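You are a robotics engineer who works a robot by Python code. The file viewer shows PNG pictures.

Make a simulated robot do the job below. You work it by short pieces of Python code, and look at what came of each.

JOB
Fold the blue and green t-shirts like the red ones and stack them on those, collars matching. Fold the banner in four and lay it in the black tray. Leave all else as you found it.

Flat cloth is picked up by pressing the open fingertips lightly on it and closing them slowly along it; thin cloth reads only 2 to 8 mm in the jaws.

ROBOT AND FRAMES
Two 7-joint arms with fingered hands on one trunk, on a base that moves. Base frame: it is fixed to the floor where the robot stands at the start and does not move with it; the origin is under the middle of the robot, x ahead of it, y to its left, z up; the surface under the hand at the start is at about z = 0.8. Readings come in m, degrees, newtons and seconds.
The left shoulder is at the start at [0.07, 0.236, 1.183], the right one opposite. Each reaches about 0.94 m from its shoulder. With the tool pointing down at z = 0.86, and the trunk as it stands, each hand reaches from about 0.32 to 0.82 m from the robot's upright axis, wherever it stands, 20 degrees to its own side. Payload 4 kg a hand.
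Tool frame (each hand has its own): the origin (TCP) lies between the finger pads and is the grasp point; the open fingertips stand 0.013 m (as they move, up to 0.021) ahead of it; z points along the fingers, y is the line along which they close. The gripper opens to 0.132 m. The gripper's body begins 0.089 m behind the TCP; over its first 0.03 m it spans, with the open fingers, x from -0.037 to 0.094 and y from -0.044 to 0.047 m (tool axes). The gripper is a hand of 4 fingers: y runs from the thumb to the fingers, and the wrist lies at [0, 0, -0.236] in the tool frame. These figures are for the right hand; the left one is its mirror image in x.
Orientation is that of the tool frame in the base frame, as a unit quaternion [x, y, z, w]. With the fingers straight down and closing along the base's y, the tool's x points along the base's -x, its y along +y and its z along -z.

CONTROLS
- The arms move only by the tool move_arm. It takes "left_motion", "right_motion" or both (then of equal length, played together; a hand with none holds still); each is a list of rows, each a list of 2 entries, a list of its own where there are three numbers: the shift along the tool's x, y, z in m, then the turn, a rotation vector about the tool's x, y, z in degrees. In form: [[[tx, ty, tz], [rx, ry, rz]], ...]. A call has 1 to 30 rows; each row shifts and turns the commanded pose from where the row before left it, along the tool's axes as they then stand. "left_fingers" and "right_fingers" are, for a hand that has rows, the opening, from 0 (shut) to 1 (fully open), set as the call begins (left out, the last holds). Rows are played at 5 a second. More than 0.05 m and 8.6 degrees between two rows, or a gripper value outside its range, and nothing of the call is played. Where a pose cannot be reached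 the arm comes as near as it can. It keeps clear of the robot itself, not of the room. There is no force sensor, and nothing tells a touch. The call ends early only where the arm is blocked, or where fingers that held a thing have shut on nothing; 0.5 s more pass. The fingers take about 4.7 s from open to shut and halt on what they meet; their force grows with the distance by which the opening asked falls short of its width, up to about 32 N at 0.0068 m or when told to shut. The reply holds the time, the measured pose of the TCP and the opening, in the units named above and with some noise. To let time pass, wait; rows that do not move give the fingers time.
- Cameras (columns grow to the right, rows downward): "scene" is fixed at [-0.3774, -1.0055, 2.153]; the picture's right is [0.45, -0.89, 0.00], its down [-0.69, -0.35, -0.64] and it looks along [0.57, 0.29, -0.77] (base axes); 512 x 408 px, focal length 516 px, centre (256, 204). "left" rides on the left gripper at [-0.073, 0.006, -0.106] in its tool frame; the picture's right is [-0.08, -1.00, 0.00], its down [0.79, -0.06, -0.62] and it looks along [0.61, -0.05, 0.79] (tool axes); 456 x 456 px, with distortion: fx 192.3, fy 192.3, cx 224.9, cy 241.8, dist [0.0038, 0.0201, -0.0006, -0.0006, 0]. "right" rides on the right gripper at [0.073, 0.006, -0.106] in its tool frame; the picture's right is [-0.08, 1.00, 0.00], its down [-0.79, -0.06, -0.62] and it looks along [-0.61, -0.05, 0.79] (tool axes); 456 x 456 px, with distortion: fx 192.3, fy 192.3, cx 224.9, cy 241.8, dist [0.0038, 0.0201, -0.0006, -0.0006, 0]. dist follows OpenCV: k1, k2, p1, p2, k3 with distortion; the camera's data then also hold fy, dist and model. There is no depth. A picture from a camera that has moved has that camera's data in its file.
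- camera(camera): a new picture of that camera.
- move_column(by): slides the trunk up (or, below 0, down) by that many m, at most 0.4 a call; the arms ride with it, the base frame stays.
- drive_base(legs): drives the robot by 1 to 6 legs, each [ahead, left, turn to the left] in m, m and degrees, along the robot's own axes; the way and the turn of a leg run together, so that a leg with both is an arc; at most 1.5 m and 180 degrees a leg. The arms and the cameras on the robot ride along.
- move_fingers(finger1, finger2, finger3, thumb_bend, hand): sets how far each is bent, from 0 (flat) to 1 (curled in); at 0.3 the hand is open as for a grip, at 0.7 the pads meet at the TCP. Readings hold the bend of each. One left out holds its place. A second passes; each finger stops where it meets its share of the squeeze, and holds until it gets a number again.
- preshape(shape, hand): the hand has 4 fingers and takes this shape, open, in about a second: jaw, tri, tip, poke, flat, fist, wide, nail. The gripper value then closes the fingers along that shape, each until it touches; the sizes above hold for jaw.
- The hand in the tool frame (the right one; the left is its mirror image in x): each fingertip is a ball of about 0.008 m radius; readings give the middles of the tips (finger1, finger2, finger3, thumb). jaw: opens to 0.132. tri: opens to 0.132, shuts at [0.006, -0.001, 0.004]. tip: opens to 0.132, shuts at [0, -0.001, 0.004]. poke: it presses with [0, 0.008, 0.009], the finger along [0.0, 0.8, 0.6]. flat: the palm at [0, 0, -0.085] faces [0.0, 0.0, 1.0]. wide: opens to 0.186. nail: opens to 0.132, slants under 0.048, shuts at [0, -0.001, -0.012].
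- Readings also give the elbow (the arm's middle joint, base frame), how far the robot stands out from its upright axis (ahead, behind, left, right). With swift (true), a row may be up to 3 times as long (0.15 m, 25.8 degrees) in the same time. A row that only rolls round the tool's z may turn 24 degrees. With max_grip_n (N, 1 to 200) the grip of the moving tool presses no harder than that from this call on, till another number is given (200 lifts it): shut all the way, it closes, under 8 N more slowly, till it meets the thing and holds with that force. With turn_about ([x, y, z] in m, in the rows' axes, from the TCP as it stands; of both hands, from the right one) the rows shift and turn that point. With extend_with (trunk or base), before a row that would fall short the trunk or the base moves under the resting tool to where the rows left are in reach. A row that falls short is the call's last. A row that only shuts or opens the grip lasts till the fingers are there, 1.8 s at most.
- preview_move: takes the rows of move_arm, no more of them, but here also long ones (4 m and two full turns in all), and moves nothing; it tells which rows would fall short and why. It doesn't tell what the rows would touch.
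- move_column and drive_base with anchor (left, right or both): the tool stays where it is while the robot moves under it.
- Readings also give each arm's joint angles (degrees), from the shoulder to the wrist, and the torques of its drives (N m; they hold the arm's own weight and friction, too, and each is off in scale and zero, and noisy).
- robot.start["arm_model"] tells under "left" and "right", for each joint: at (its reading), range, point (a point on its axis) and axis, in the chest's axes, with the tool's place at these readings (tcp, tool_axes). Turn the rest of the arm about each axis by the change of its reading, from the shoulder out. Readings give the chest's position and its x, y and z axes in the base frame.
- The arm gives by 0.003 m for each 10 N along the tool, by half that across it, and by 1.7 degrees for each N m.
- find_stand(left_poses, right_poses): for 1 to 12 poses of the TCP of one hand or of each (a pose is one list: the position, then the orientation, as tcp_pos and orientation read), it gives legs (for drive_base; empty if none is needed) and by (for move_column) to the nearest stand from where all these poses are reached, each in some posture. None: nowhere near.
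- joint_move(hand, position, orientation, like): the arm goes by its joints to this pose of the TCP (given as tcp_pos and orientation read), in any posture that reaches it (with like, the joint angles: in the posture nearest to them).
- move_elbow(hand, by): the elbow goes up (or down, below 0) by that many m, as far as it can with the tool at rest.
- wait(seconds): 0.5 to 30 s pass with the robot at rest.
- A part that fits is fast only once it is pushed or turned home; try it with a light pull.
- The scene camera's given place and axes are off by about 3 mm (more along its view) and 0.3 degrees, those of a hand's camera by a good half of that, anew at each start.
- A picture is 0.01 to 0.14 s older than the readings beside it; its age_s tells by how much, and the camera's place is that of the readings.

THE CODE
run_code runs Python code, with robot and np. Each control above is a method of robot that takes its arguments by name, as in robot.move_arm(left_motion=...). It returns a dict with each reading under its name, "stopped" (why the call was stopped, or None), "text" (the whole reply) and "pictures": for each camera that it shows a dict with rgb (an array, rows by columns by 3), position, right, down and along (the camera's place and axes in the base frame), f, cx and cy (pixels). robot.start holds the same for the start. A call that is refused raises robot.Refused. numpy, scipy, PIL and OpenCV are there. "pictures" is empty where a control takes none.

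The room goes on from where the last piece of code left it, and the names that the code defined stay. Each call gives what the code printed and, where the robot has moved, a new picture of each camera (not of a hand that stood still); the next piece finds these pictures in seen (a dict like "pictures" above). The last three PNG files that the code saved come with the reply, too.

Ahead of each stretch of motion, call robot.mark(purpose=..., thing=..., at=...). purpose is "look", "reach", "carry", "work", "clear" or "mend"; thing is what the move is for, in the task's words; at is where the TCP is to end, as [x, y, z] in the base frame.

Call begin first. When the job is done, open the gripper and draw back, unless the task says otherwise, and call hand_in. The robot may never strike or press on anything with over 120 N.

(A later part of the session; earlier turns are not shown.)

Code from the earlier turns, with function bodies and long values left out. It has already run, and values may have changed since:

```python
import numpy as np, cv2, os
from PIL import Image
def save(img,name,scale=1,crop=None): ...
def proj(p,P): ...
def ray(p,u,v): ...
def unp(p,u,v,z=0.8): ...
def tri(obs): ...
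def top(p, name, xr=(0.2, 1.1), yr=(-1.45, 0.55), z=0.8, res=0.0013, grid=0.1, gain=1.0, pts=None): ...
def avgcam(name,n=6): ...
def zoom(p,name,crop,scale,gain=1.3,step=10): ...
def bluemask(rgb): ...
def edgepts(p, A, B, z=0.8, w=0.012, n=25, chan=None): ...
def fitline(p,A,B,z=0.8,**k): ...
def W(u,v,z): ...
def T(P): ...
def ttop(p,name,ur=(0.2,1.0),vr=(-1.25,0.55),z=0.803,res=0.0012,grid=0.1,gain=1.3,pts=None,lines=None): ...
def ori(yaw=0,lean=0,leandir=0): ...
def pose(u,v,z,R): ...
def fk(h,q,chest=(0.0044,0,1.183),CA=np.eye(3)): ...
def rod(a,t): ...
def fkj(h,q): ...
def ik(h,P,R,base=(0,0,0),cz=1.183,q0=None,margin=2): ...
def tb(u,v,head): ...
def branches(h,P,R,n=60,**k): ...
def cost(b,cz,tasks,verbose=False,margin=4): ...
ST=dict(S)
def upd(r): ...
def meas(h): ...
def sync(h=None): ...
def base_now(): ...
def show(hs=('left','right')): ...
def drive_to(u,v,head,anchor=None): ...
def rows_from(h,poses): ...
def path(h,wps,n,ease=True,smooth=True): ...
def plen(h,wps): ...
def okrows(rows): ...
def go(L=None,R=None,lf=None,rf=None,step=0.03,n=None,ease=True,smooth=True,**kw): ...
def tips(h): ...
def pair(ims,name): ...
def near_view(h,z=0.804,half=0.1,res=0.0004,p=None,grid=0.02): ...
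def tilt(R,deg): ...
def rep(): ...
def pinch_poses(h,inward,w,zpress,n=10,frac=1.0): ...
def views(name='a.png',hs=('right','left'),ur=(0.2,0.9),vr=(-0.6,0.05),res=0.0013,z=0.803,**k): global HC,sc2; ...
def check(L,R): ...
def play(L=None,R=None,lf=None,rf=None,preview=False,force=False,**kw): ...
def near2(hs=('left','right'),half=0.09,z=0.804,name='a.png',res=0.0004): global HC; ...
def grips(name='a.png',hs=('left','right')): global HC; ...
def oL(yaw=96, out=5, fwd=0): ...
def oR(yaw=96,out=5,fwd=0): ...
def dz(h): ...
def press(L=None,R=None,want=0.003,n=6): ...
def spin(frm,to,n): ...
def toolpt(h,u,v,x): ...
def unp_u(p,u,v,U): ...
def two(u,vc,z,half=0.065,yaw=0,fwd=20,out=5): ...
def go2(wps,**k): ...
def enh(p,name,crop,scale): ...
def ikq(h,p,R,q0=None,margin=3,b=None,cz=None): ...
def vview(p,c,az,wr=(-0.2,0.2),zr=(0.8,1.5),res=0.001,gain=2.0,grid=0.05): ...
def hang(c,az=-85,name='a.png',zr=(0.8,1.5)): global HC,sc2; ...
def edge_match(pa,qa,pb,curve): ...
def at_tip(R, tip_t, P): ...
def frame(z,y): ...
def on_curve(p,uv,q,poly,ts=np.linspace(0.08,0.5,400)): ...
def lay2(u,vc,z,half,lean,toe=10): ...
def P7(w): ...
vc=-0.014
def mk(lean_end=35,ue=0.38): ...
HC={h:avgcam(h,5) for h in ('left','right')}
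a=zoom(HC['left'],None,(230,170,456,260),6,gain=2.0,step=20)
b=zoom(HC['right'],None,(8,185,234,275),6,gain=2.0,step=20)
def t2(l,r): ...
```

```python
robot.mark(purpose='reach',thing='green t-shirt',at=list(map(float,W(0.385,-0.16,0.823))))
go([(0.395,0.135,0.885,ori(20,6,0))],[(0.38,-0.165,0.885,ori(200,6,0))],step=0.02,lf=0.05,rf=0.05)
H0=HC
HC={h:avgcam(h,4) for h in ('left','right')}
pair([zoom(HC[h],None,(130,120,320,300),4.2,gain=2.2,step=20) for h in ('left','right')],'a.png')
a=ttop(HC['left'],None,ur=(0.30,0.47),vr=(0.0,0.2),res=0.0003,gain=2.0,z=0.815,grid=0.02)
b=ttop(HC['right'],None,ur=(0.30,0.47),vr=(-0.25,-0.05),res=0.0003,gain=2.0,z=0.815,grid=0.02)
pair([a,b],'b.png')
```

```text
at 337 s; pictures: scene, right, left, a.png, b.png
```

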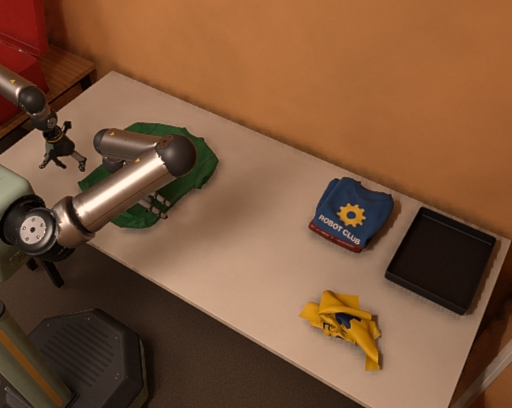

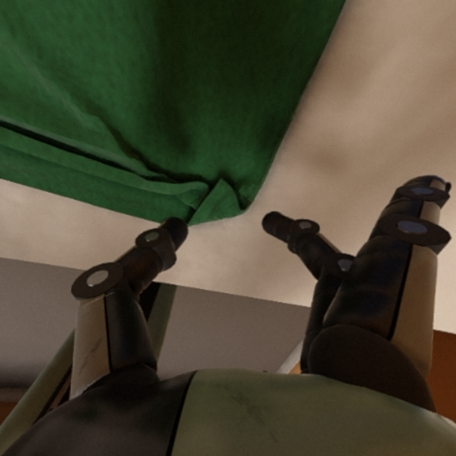

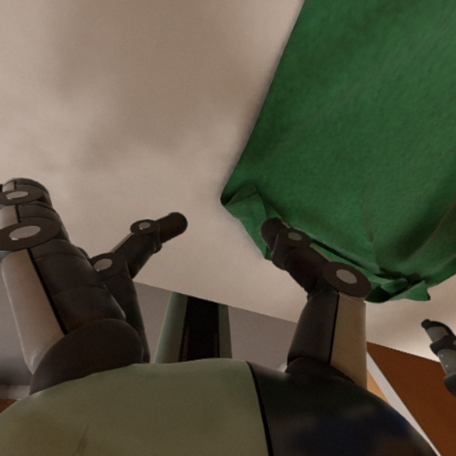

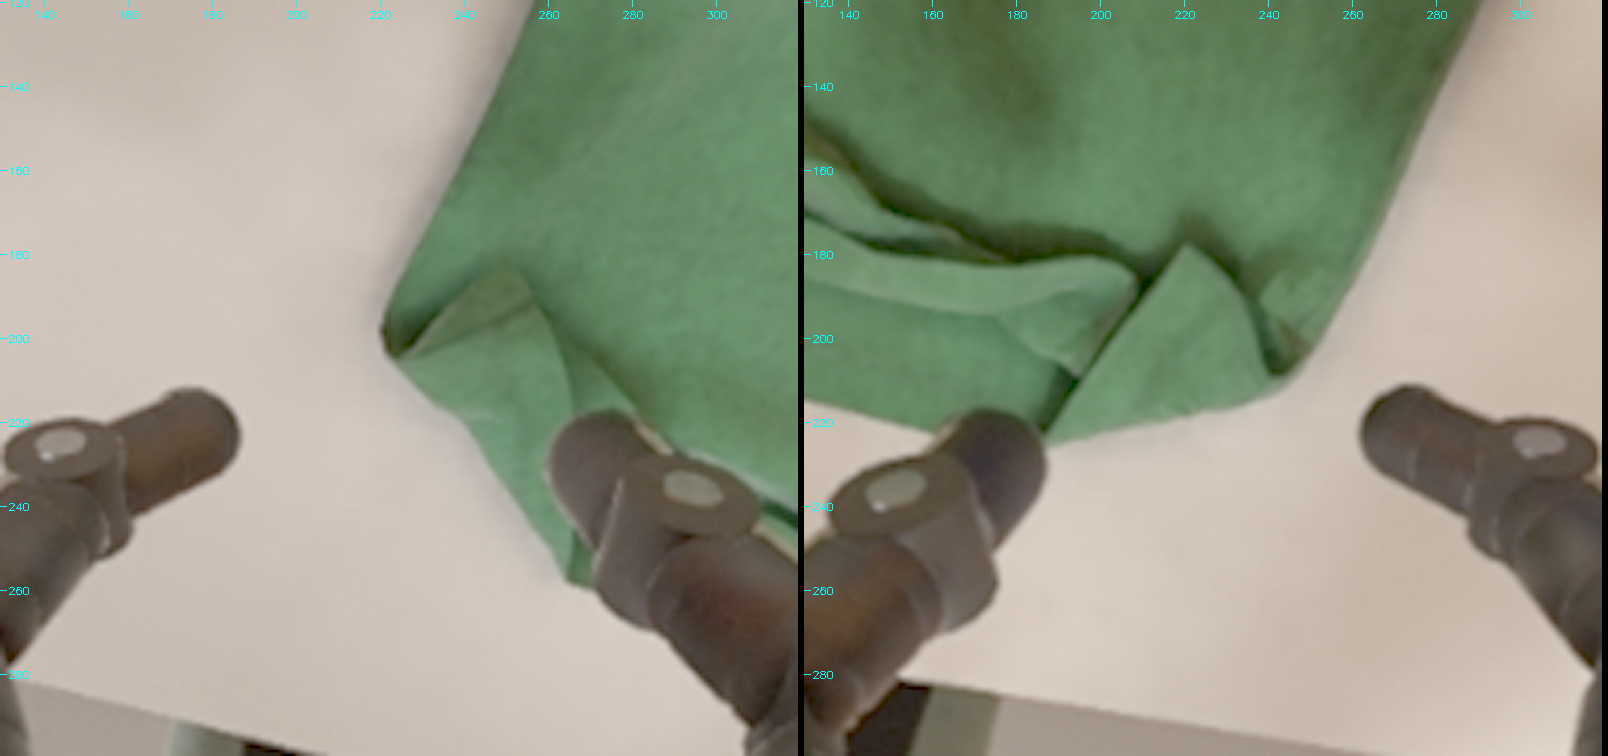

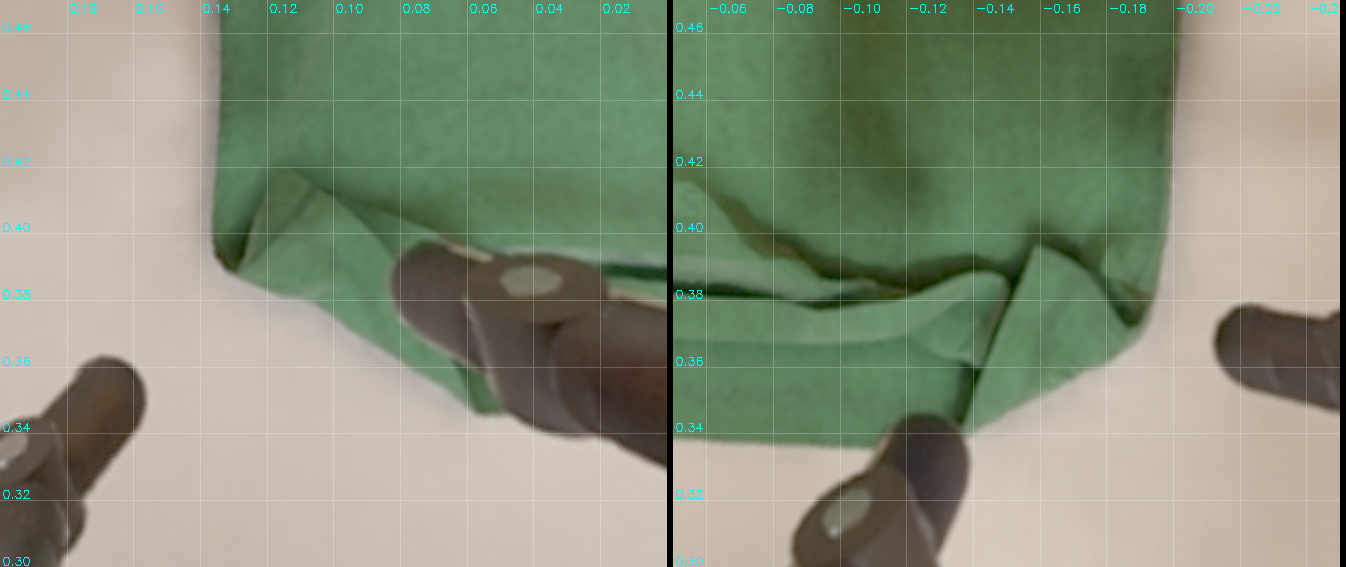

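```python
def t3(*obs):
    X,e=tri(list(obs)); print(T(X).round(3),e); return T(X)
t3((H0['left'],269,198),(HC['left'],250,182))
t3((H0['left'],271.5,201.5),(HC['left'],256,192.5),(H0['right'],25,212))
t3((H0['right'],15,231.3),(HC['left'],224,204))
t3((H0['right'],203.3,218.5),(HC['right'],220.5,177.3))
t3((H0['right'],220.5,232.5),(HC['right'],240,208))
t3((H0['right'],191,255),(HC['right'],188,224))
for h in ('left','right'): print(tips(h).round(3), ST[h+'_width'])
```

```text
[0.404 0.093 0.738] [array([-0.6, -0.7]), array([0.2, 1.3])]
[0.416 0.108 0.82 ] [array([ 0.3, -1.2]), array([ 0.6, -2.3]), array([0.6, 2.5])]
[0.392 0.132 0.825] [array([-0.1, -0.4]), array([-0.3,  0.6])]
[ 0.395 -0.159  0.81 ] [array([-0. , -0.3]), array([-0. ,  0.5])]
[ 0.374 -0.185  0.819] [array([0., 0.]), array([ 0., -0.])]
[ 0.346 -0.138  0.83 ] [array([ 0.2, -1.8]), array([-1. ,  2.7])]
[[0.383 0.239 0.895]
 [0.386 0.166 0.878]
 [0.34  0.221 0.888]
 [0.408 0.102 0.883]] 0.0511
[[ 0.435 -0.253  0.902]
 [ 0.392 -0.197  0.881]
 [ 0.392 -0.268  0.896]
 [ 0.37  -0.134  0.879]] 0.0497
at 337 s; pictures: none, as the robot has not moved
```

```python
RL=ori(-28,0,0); RR=ori(212,0,0)
go([(0.400,0.106,0.85,RL),(0.400,0.104,0.8215,RL)],[(0.379,-0.161,0.85,RR),(0.379,-0.161,0.820,RR)],step=0.012,lf=0.044,rf=0.036)
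rep()
grips('a.png')
```

```text
left dz 0.2 z 0.8215 w 0.0436 tipz [-0.0061  0.0056 -0.0117  0.0041] tq [20.67, 1.44, 8.76, -1.56, -0.02, -0.43, 0.19]
right dz 0.2 z 0.8200 w 0.0364 tipz [-0.0121  0.006  -0.0119  0.0031] tq [18.41, 0.37, 5.67, -0.06, 0.01, -0.23, -0.04]
at 343 s; pictures: scene, right, left, a.png
```

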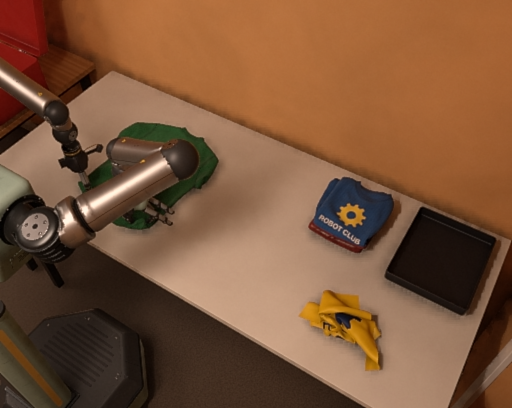

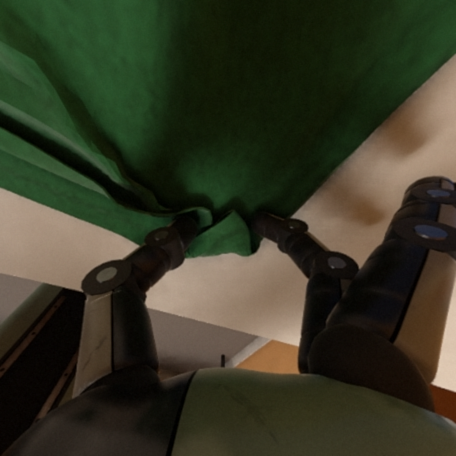

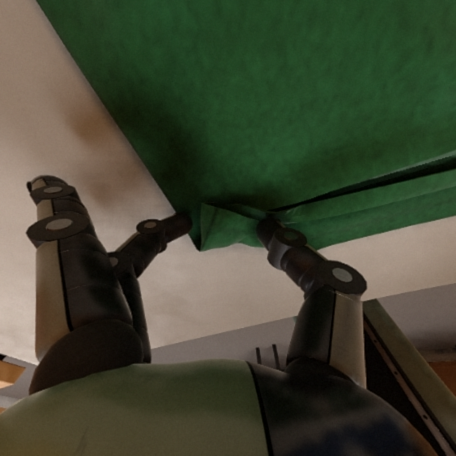

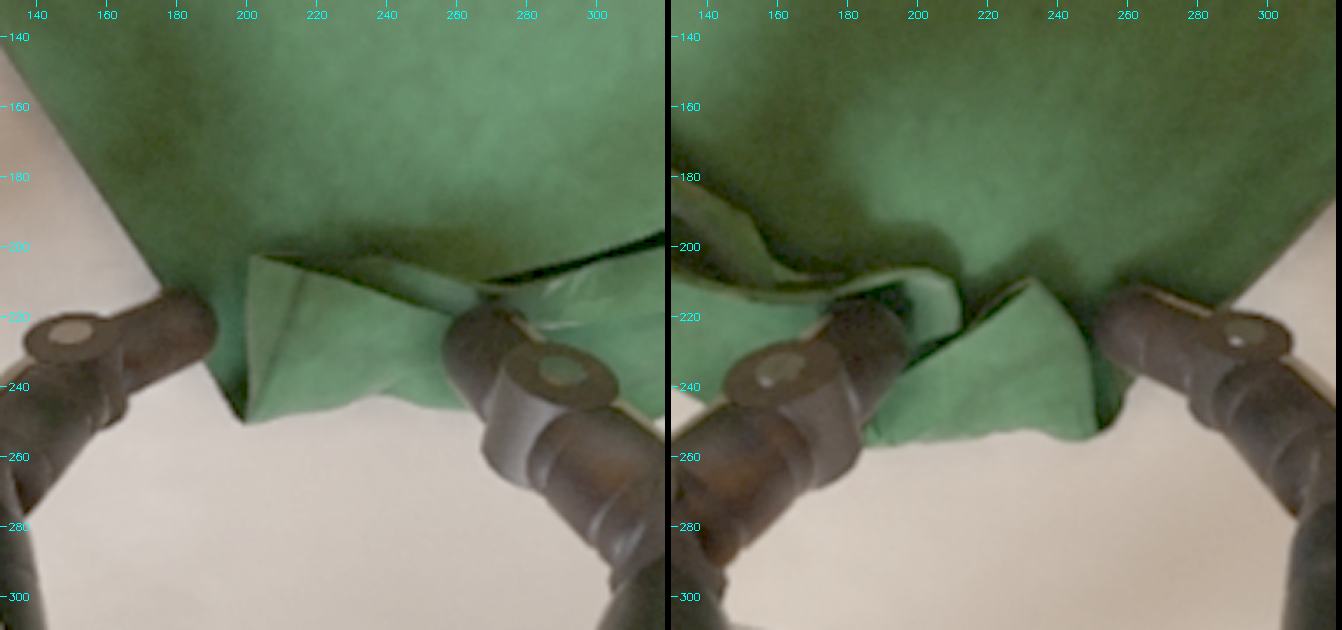

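```python
robot.mark(purpose='work',thing='green t-shirt',at=list(map(float,W(0.338,-0.186,0.824))))
go([(0.400,0.104,0.8205,RL)],[(0.379,-0.161,0.819,RR)],n=9,lf=0,rf=0,max_grip_n=12)
go([(0.393,0.108,0.835,RL),(0.378,0.116,0.846,RL)],[(0.373,-0.165,0.833,RR),(0.360,-0.173,0.843,RR)],n=4)
rep()
grips('a.png')
```

```text
left dz -0.3 z 0.8460 w 0.0 tipz [0.0042 0.007  0.0049 0.0039] tq [20.6, 1.57, 8.22, -1.57, -0.16, -0.32, 0.11]
right dz 0.2 z 0.8430 w 0.0 tipz [0.0041 0.0066 0.0007 0.0042] tq [16.98, -1.06, 5.56, -0.91, -0.17, -0.09, -0.06]
at 352 s; pictures: scene, right, left, a.png
```

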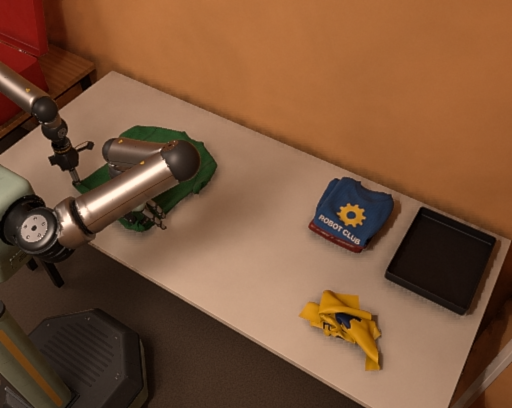

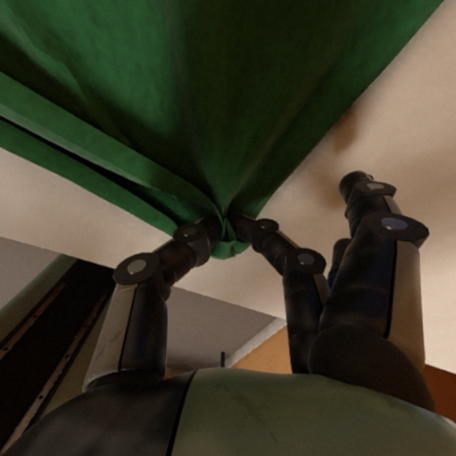

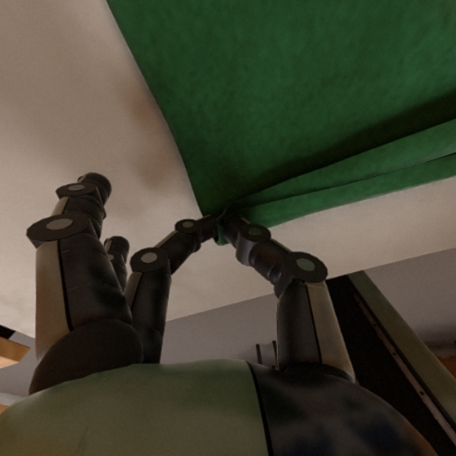

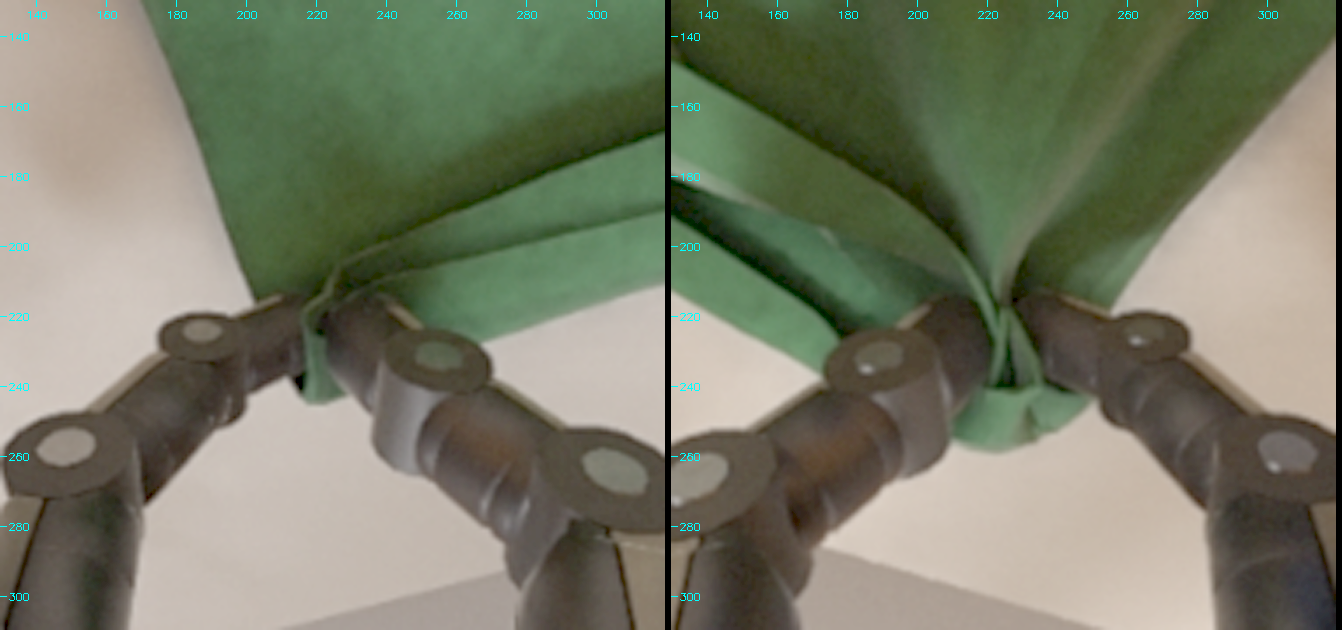

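```python
go([(0.355,0.122,0.843,RL),(0.333,0.128,0.826,RL)],[(0.355,-0.177,0.836,RR),(0.352,-0.180,0.826,RR)],n=5)
HC={h:avgcam(h,2) for h in ('left','right')}
pair([zoom(HC[h],None,(60,100,400,300),2.4,gain=2.2,step=20) for h in ('left','right')],'b.png')
```

```text
at 358 s; pictures: scene, right, left, b.png
```

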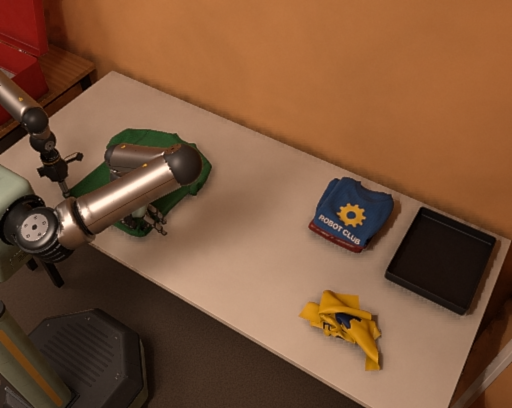

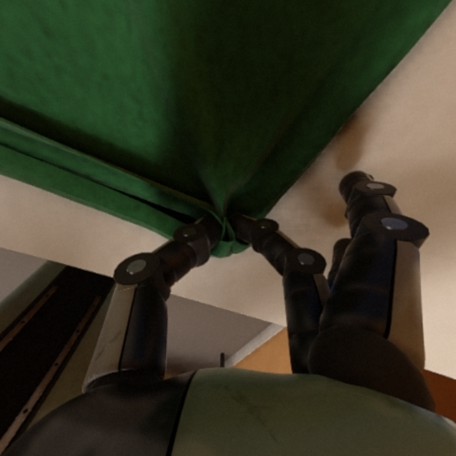

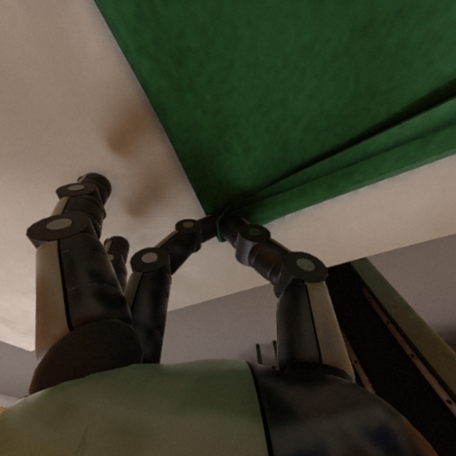

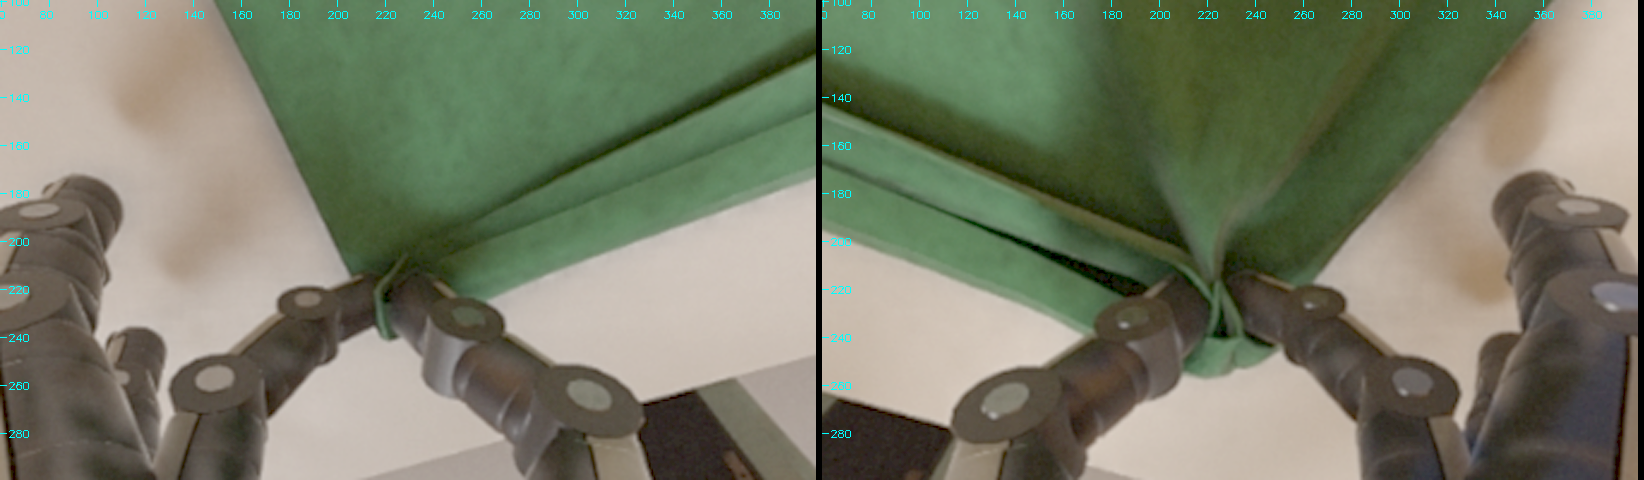

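```python
go(None,[(0.352,-0.180,0.827,RR)],n=6,rf=0.036)
go(None,[(0.350,-0.178,0.86,RR)],n=3)
HC={h:avgcam(h,3) for h in ('left','right')}
a=zoom(HC['right'],None,(100,120,320,300),4,gain=2.2,step=20)
b=ttop(HC['right'],None,ur=(0.26,0.44),vr=(-0.25,-0.03),res=0.0003,gain=2.0,z=0.815,grid=0.02)
pair([a,b],'a.png')
```

```text
at 361 s; pictures: scene, right, a.png
```

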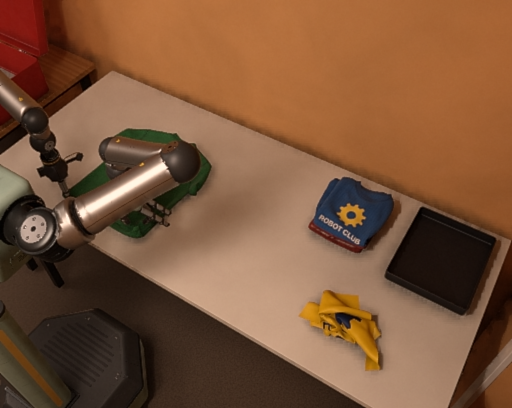

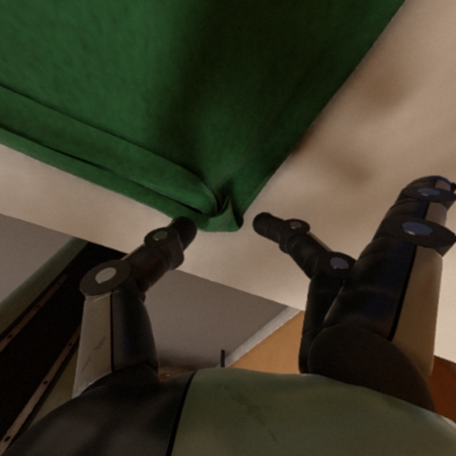

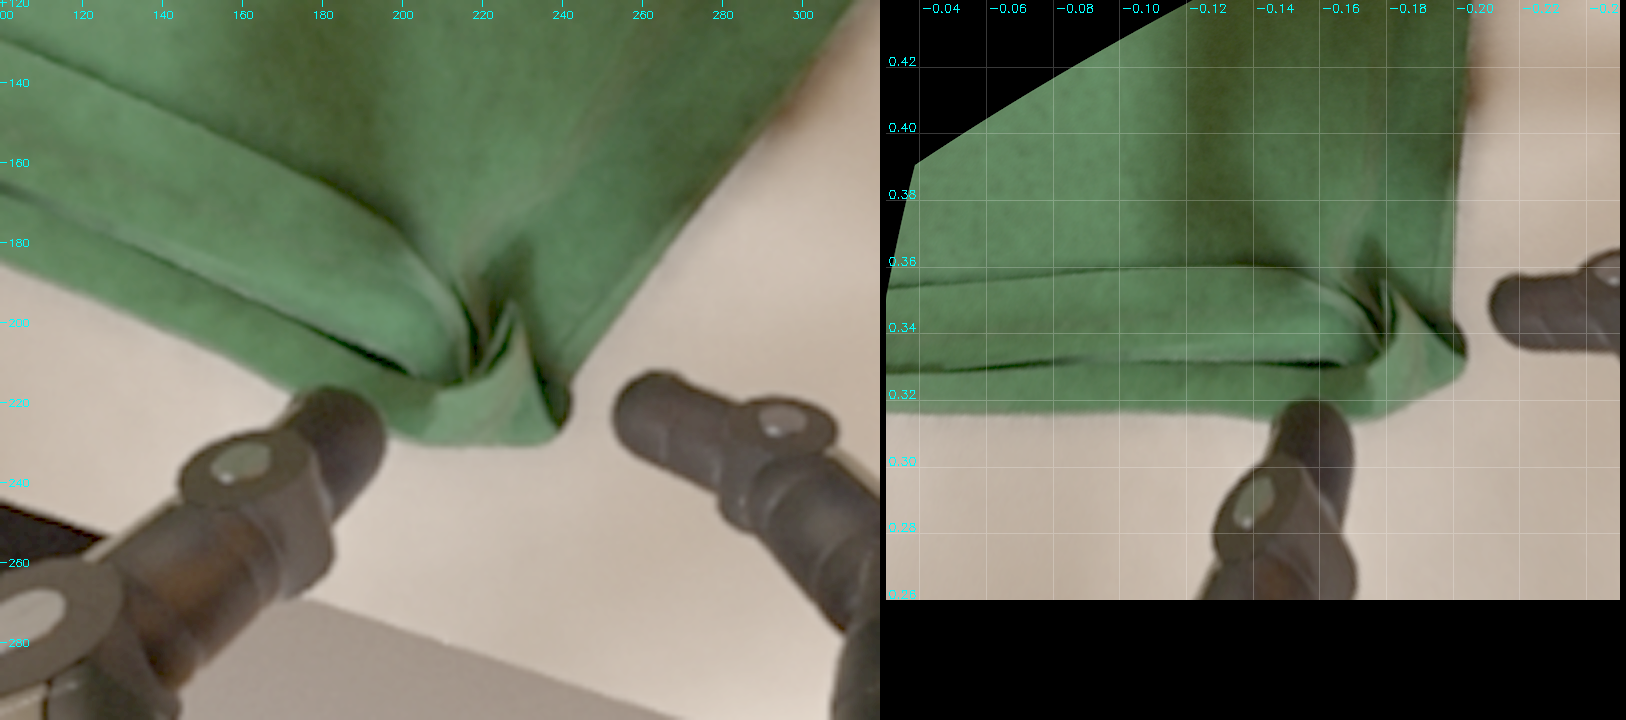

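```python
robot.mark(purpose='mend',thing='green t-shirt',at=list(map(float,W(0.345,-0.184,0.824))))
Hp=HC['right']
go(None,[(0.344,-0.185,0.8245,RR)],n=4,rf=0.026)
HC['right']=avgcam('right',3)
zoom(HC['right'],'a.png',(150,160,310,280),6,gain=2.2,step=10); print(tips('right').round(3))
```

```text
[[ 0.416 -0.257  0.833]
 [ 0.356 -0.203  0.819]
 [ 0.379 -0.284  0.835]
 [ 0.333 -0.168  0.822]]
at 362 s; pictures: scene, right, a.png
```

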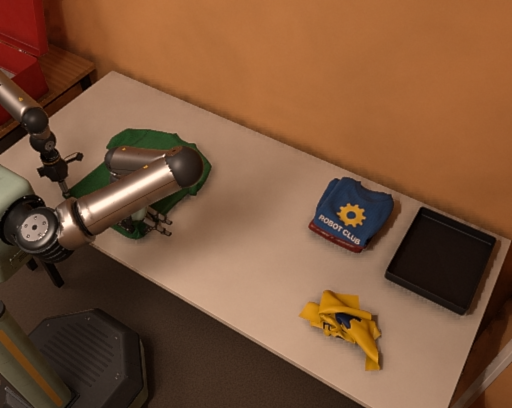

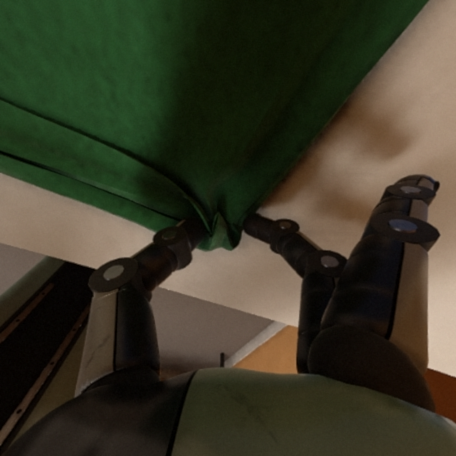

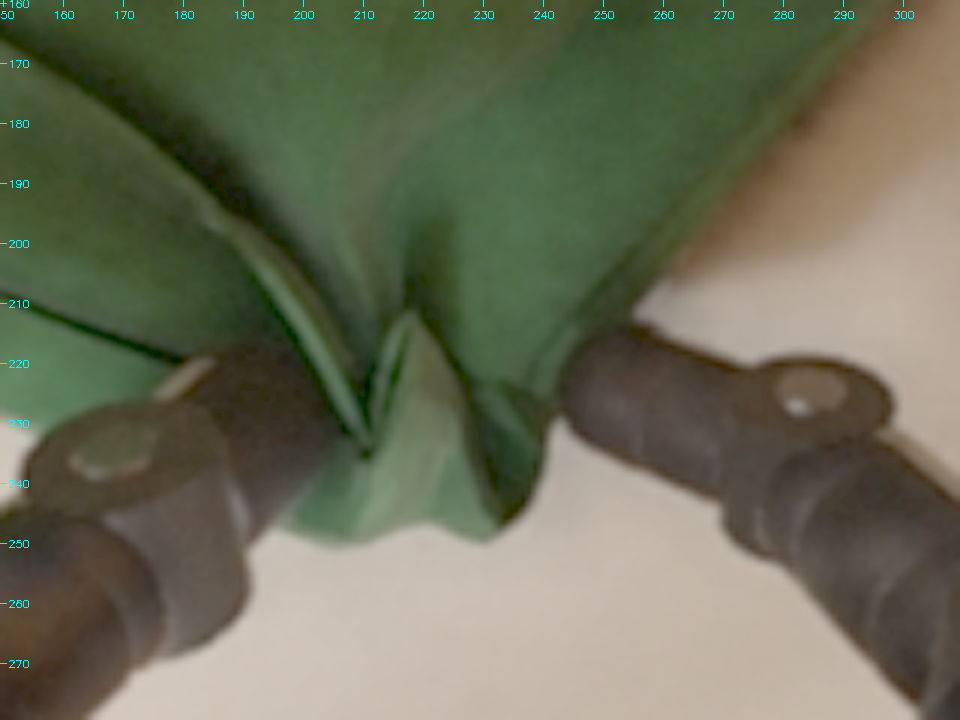

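```python
t3((Hp,227.5,194.5),(HC['right'],218,211))
t3((Hp,238,228),(HC['right'],231,249.5))
t3((Hp,218,213),(HC['right'],210.5,235))
t3((Hp,236,212),(HC['right'],229,223))
```

```text
[ 0.374 -0.168  0.859] [array([-0.7, -0.4]), array([1. , 0.6])]
[ 0.349 -0.189  0.847] [array([-1.8, -0.6]), array([2.4, 0.8])]
[ 0.357 -0.171  0.853] [array([0.7, 0.3]), array([-1. , -0.4])]
[ 0.344 -0.192  0.811] [array([-2. , -1.3]), array([2.4, 1.6])]
at 362 s; pictures: none, as the robot has not moved
```

```python
go(None,[(0.344,-0.184,0.827,RR)],n=6,rf=0,max_grip_n=12)
go(None,[(0.338,-0.187,0.837,RR),(0.326,-0.193,0.838,RR)],n=3)
HC['right']=avgcam('right',3)
zoom(HC['right'],'a.png',(100,120,320,300),4,gain=2.2,step=20)
```

```text
at 367 s; pictures: scene, right, a.png
```

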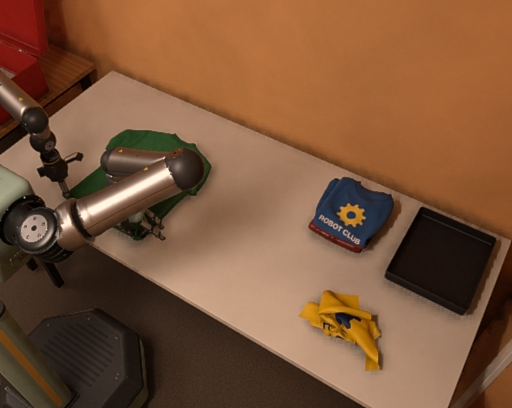

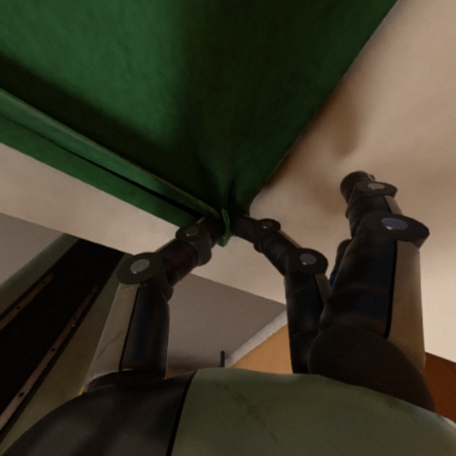

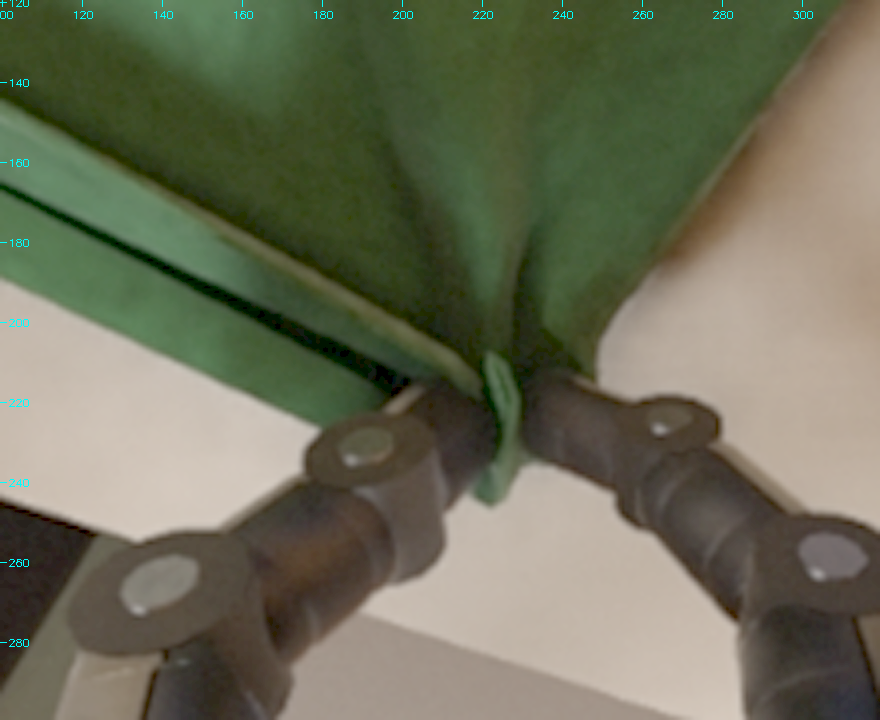

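```python
go([(0.320,0.130,0.826,RL)],[(0.315,-0.197,0.835,RR),(0.306,-0.199,0.826,RR)],n=4)
HC={h:avgcam(h,2) for h in ('left','right')}
pair([zoom(HC[h],None,(60,100,400,300),2.4,gain=2.2,step=20) for h in ('left','right')],'b.png')
```

```text
at 369 s; pictures: scene, right, left, b.png
```

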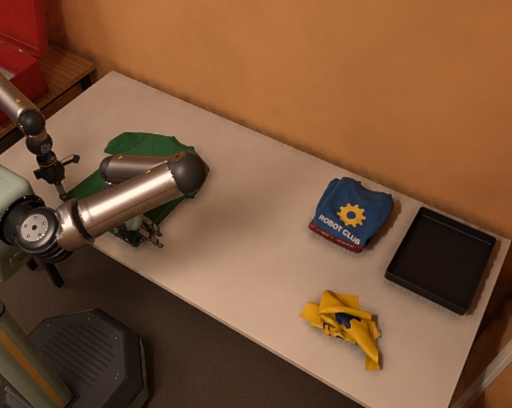

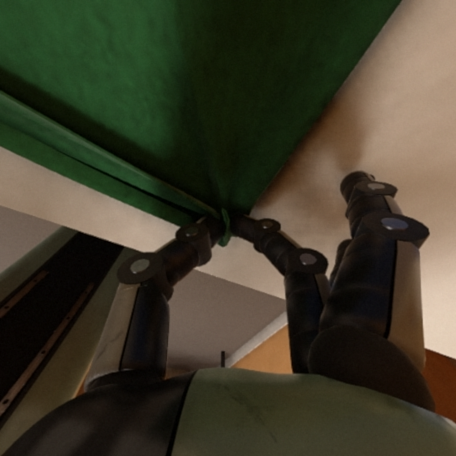

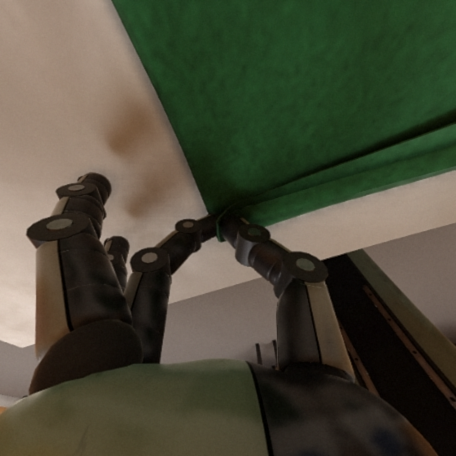

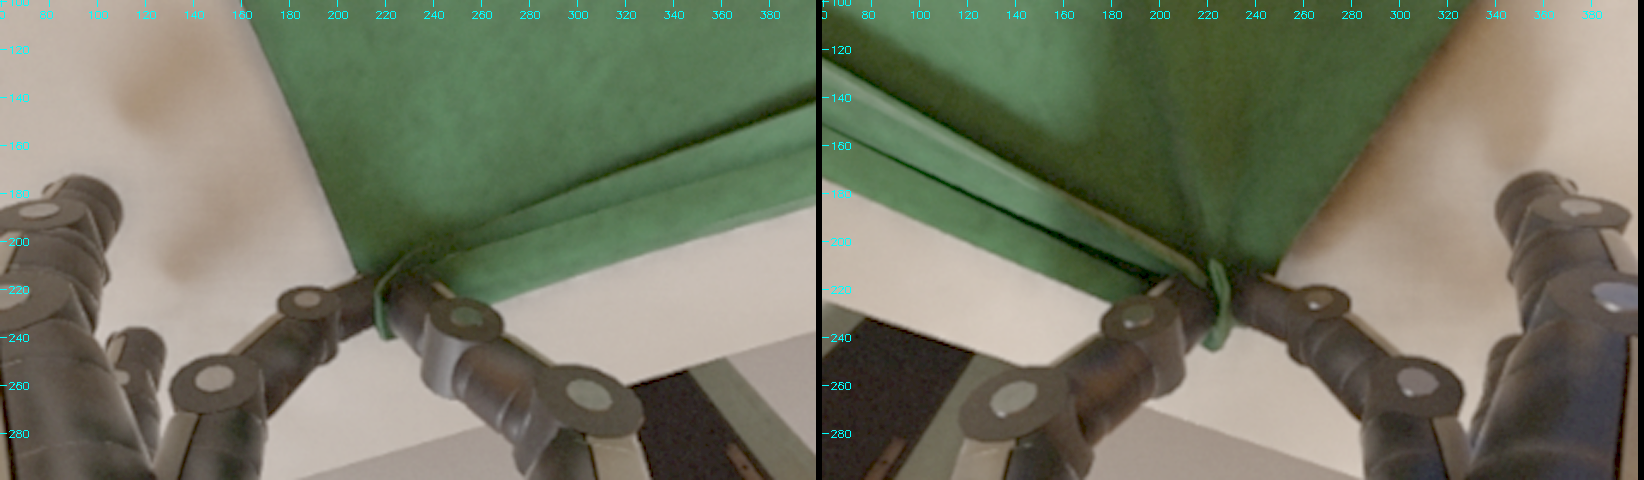

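```python
robot.mark(purpose='clear',thing='green t-shirt',at=list(map(float,W(0.32,-0.2,0.87))))
go([(0.320,0.130,0.827,RL)],[(0.306,-0.199,0.827,RR)],n=6,lf=0.036,rf=0.036)
robot.mark(purpose='reach',thing='green t-shirt',at=list(map(float,W(0.6,-0.26,0.95))))
go([(0.322,0.132,0.865,RL),(0.42,0.17,0.95,ori(-15,5,0)),(0.57,0.20,0.98,ori(0,10,0))],[(0.308,-0.2,0.865,RR),(0.41,-0.24,0.95,ori(198,5,0)),(0.57,-0.27,0.98,ori(180,10,0))],step=0.03)
views('a.png',hs=('left','right'),ur=(0.25,0.85),vr=(-0.36,0.28),res=0.0012,z=0.808)
```

```text
at 374 s; pictures: scene, right, left, a.png
```

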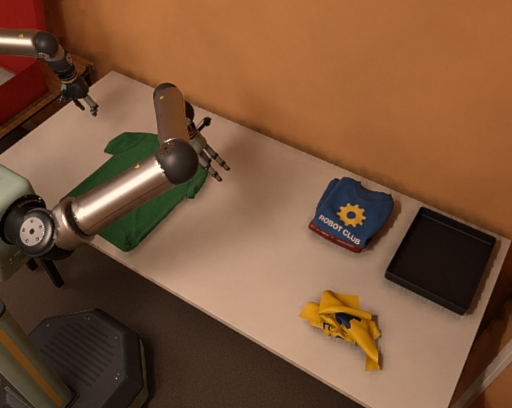

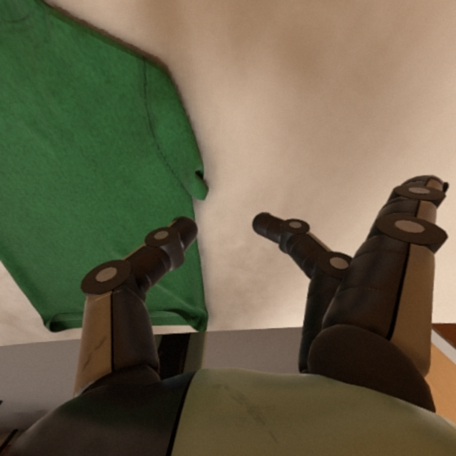

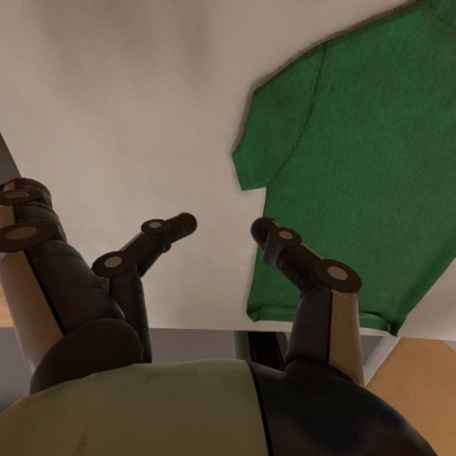

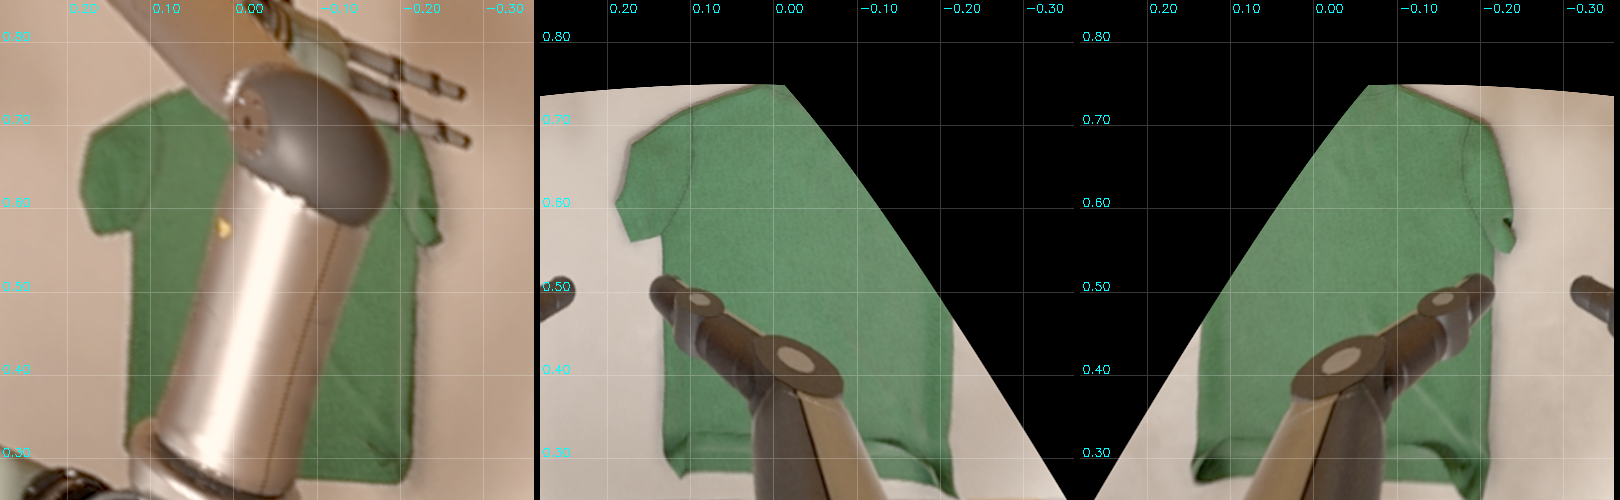

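```python
HC={h:avgcam(h,4) for h in ('left','right')}; sc2=avgcam('scene',8)
a=ttop(HC['left'],None,ur=(0.50,0.76),vr=(0.0,0.24),res=0.0004,gain=2.0,z=0.81,grid=0.02)
b=ttop(HC['right'],None,ur=(0.50,0.76),vr=(-0.30,-0.06),res=0.0004,gain=2.0,z=0.81,grid=0.02)
pair([a,b],'a.png')
pair([ttop(sc2,None,ur=(0.6,0.96),vr=(-0.88,-0.58),res=0.0006,gain=1.6,z=z,grid=0.05) for z in (0.82,0.855)],'b.png')
```

```text
at 374 s; pictures: a.png, b.png
```

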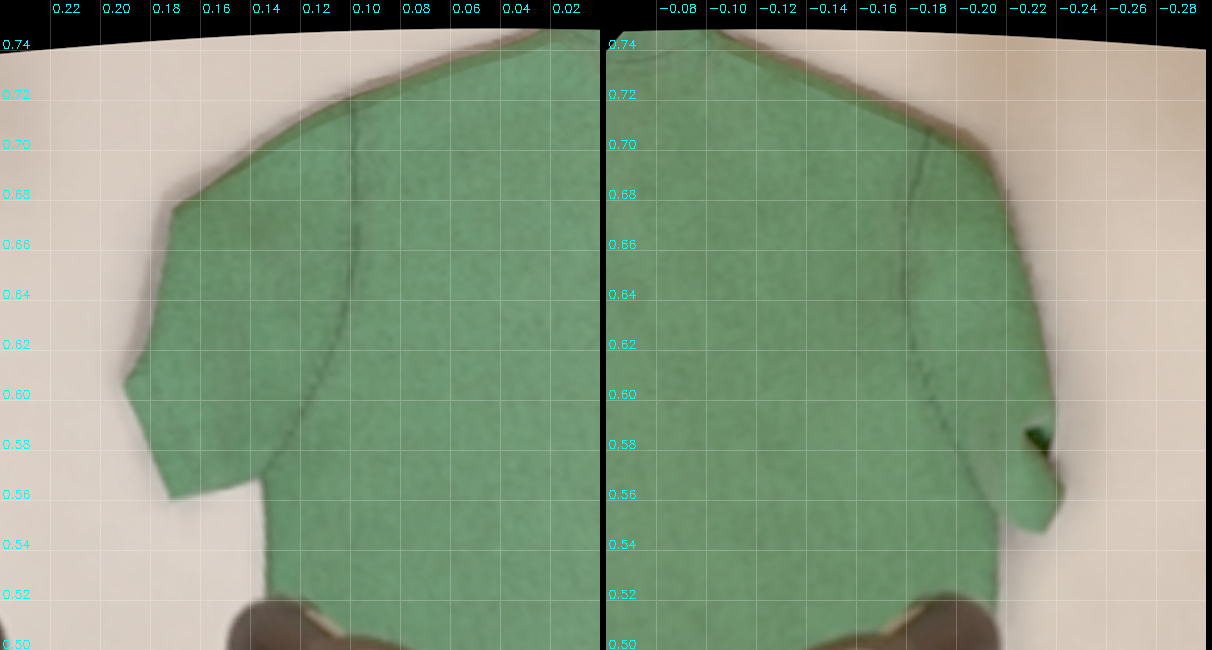

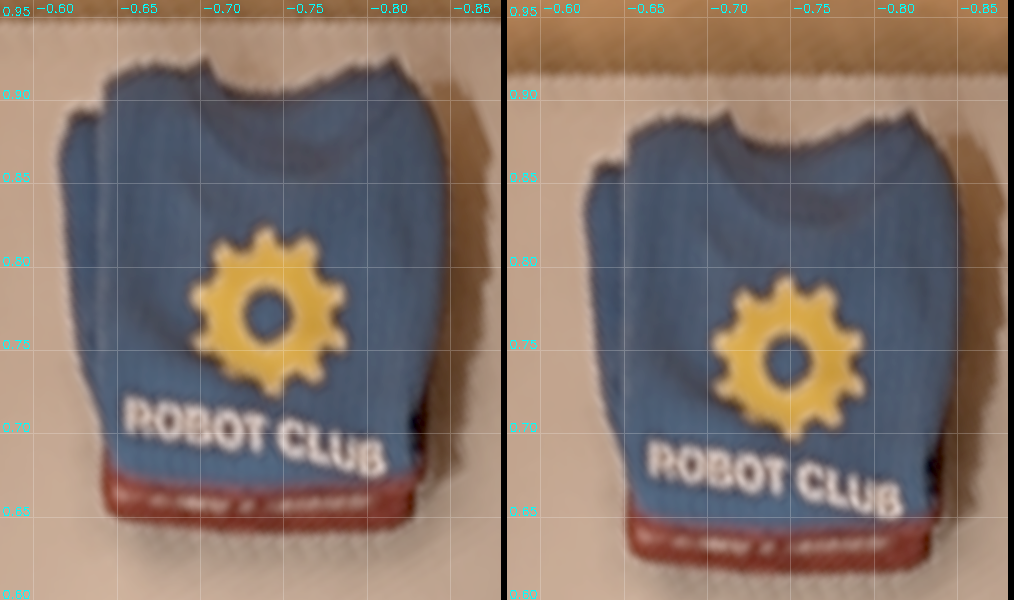

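```python
robot.mark(purpose='reach',thing='green t-shirt',at=list(map(float,W(0.675,-0.19,0.815))))
RL=ori(-12,0,0); RR=ori(172,6,0)
go([(0.42,-0.02,0.95,ori(-6,3,0)),(0.312,-0.178,0.865,RL)],[(0.63,-0.23,0.93,RR),(0.675,-0.188,0.865,RR)],step=0.03,lf=0.04,rf=0.04)
HC={h:avgcam(h,3) for h in ('left','right')}
a=ttop(HC['left'],None,ur=(0.25,0.42),vr=(-0.27,-0.08),res=0.0003,gain=2.0,z=0.81,grid=0.02)
b=ttop(HC['right'],None,ur=(0.58,0.75),vr=(-0.27,-0.08),res=0.0003,gain=2.0,z=0.813,grid=0.02)
pair([a,b],'a.png')
```

```text
at 379 s; pictures: scene, right, left, a.png
```

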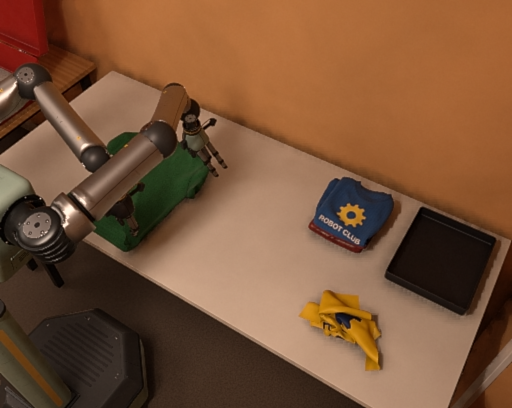

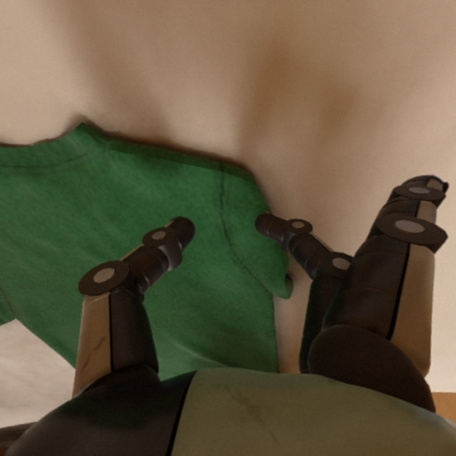

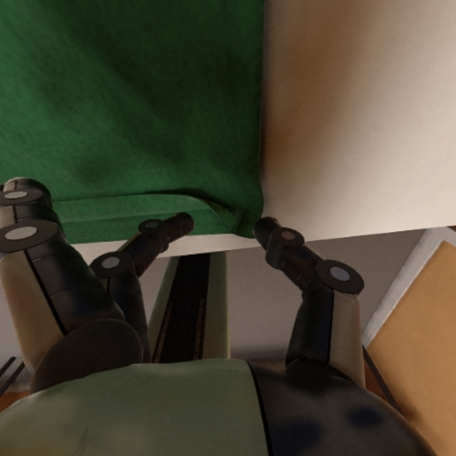

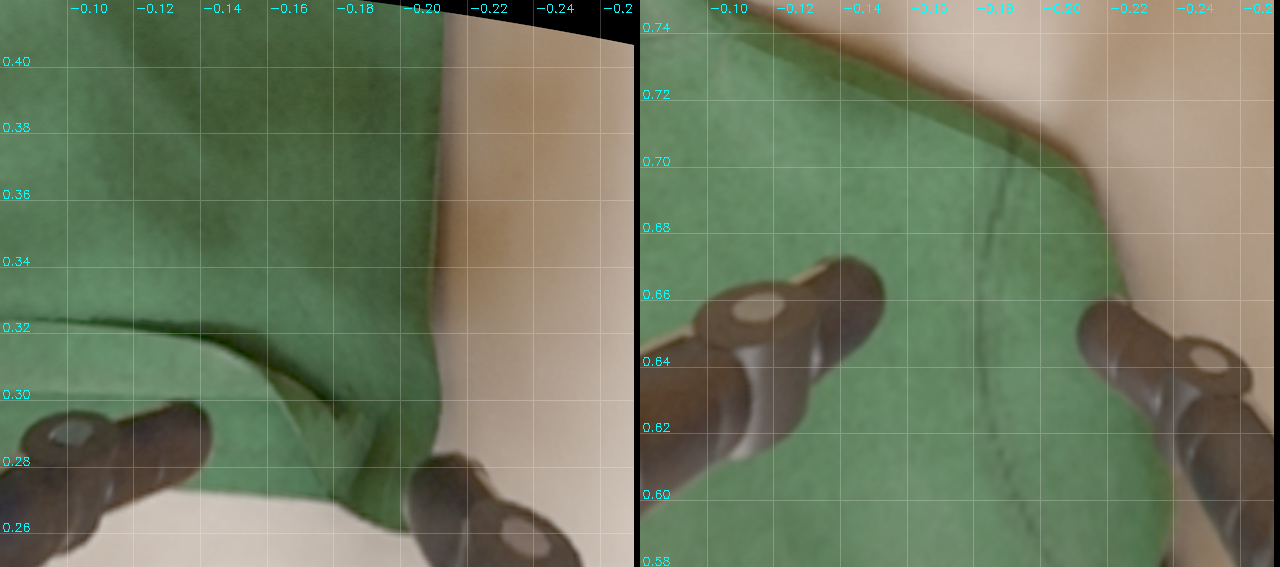

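```python
RL=ori(-28,0,0); RR=ori(175,4,0)
go([(0.299,-0.188,0.835,RL)],[(0.672,-0.200,0.835,RR)],n=3,lf=0.033,rf=0.033)
Z=press((0.299,-0.188,0.815),(0.672,-0.200,0.817),n=3)
print(Z); rep()
grips('a.png')
```

```text
left z 0.8150 lag -0.1; right z 0.8170 lag -0.2; 
left z 0.8120 lag 1.5; right z 0.8140 lag 1.9; 
left z 0.8090 lag 3.2; right z 0.8129 lag 2.6; 
{'left': np.float64(0.8092000000000004), 'right': np.float64(0.8125000000000003)}
left dz 3.9 z 0.8090 w 0.0346 tipz [-0.0117  0.0043 -0.009   0.004 ] tq [15.48, 4.79, 7.29, -1.48, 0.32, -0.23, 0.1]
right dz 3.1 z 0.8129 w 0.0338 tipz [-0.0083  0.005  -0.009   0.0029] tq [23.7, 0.8, 3.55, -2.92, 0.11, -0.33, -0.09]
at 383 s; pictures: scene, right, left, a.png
```

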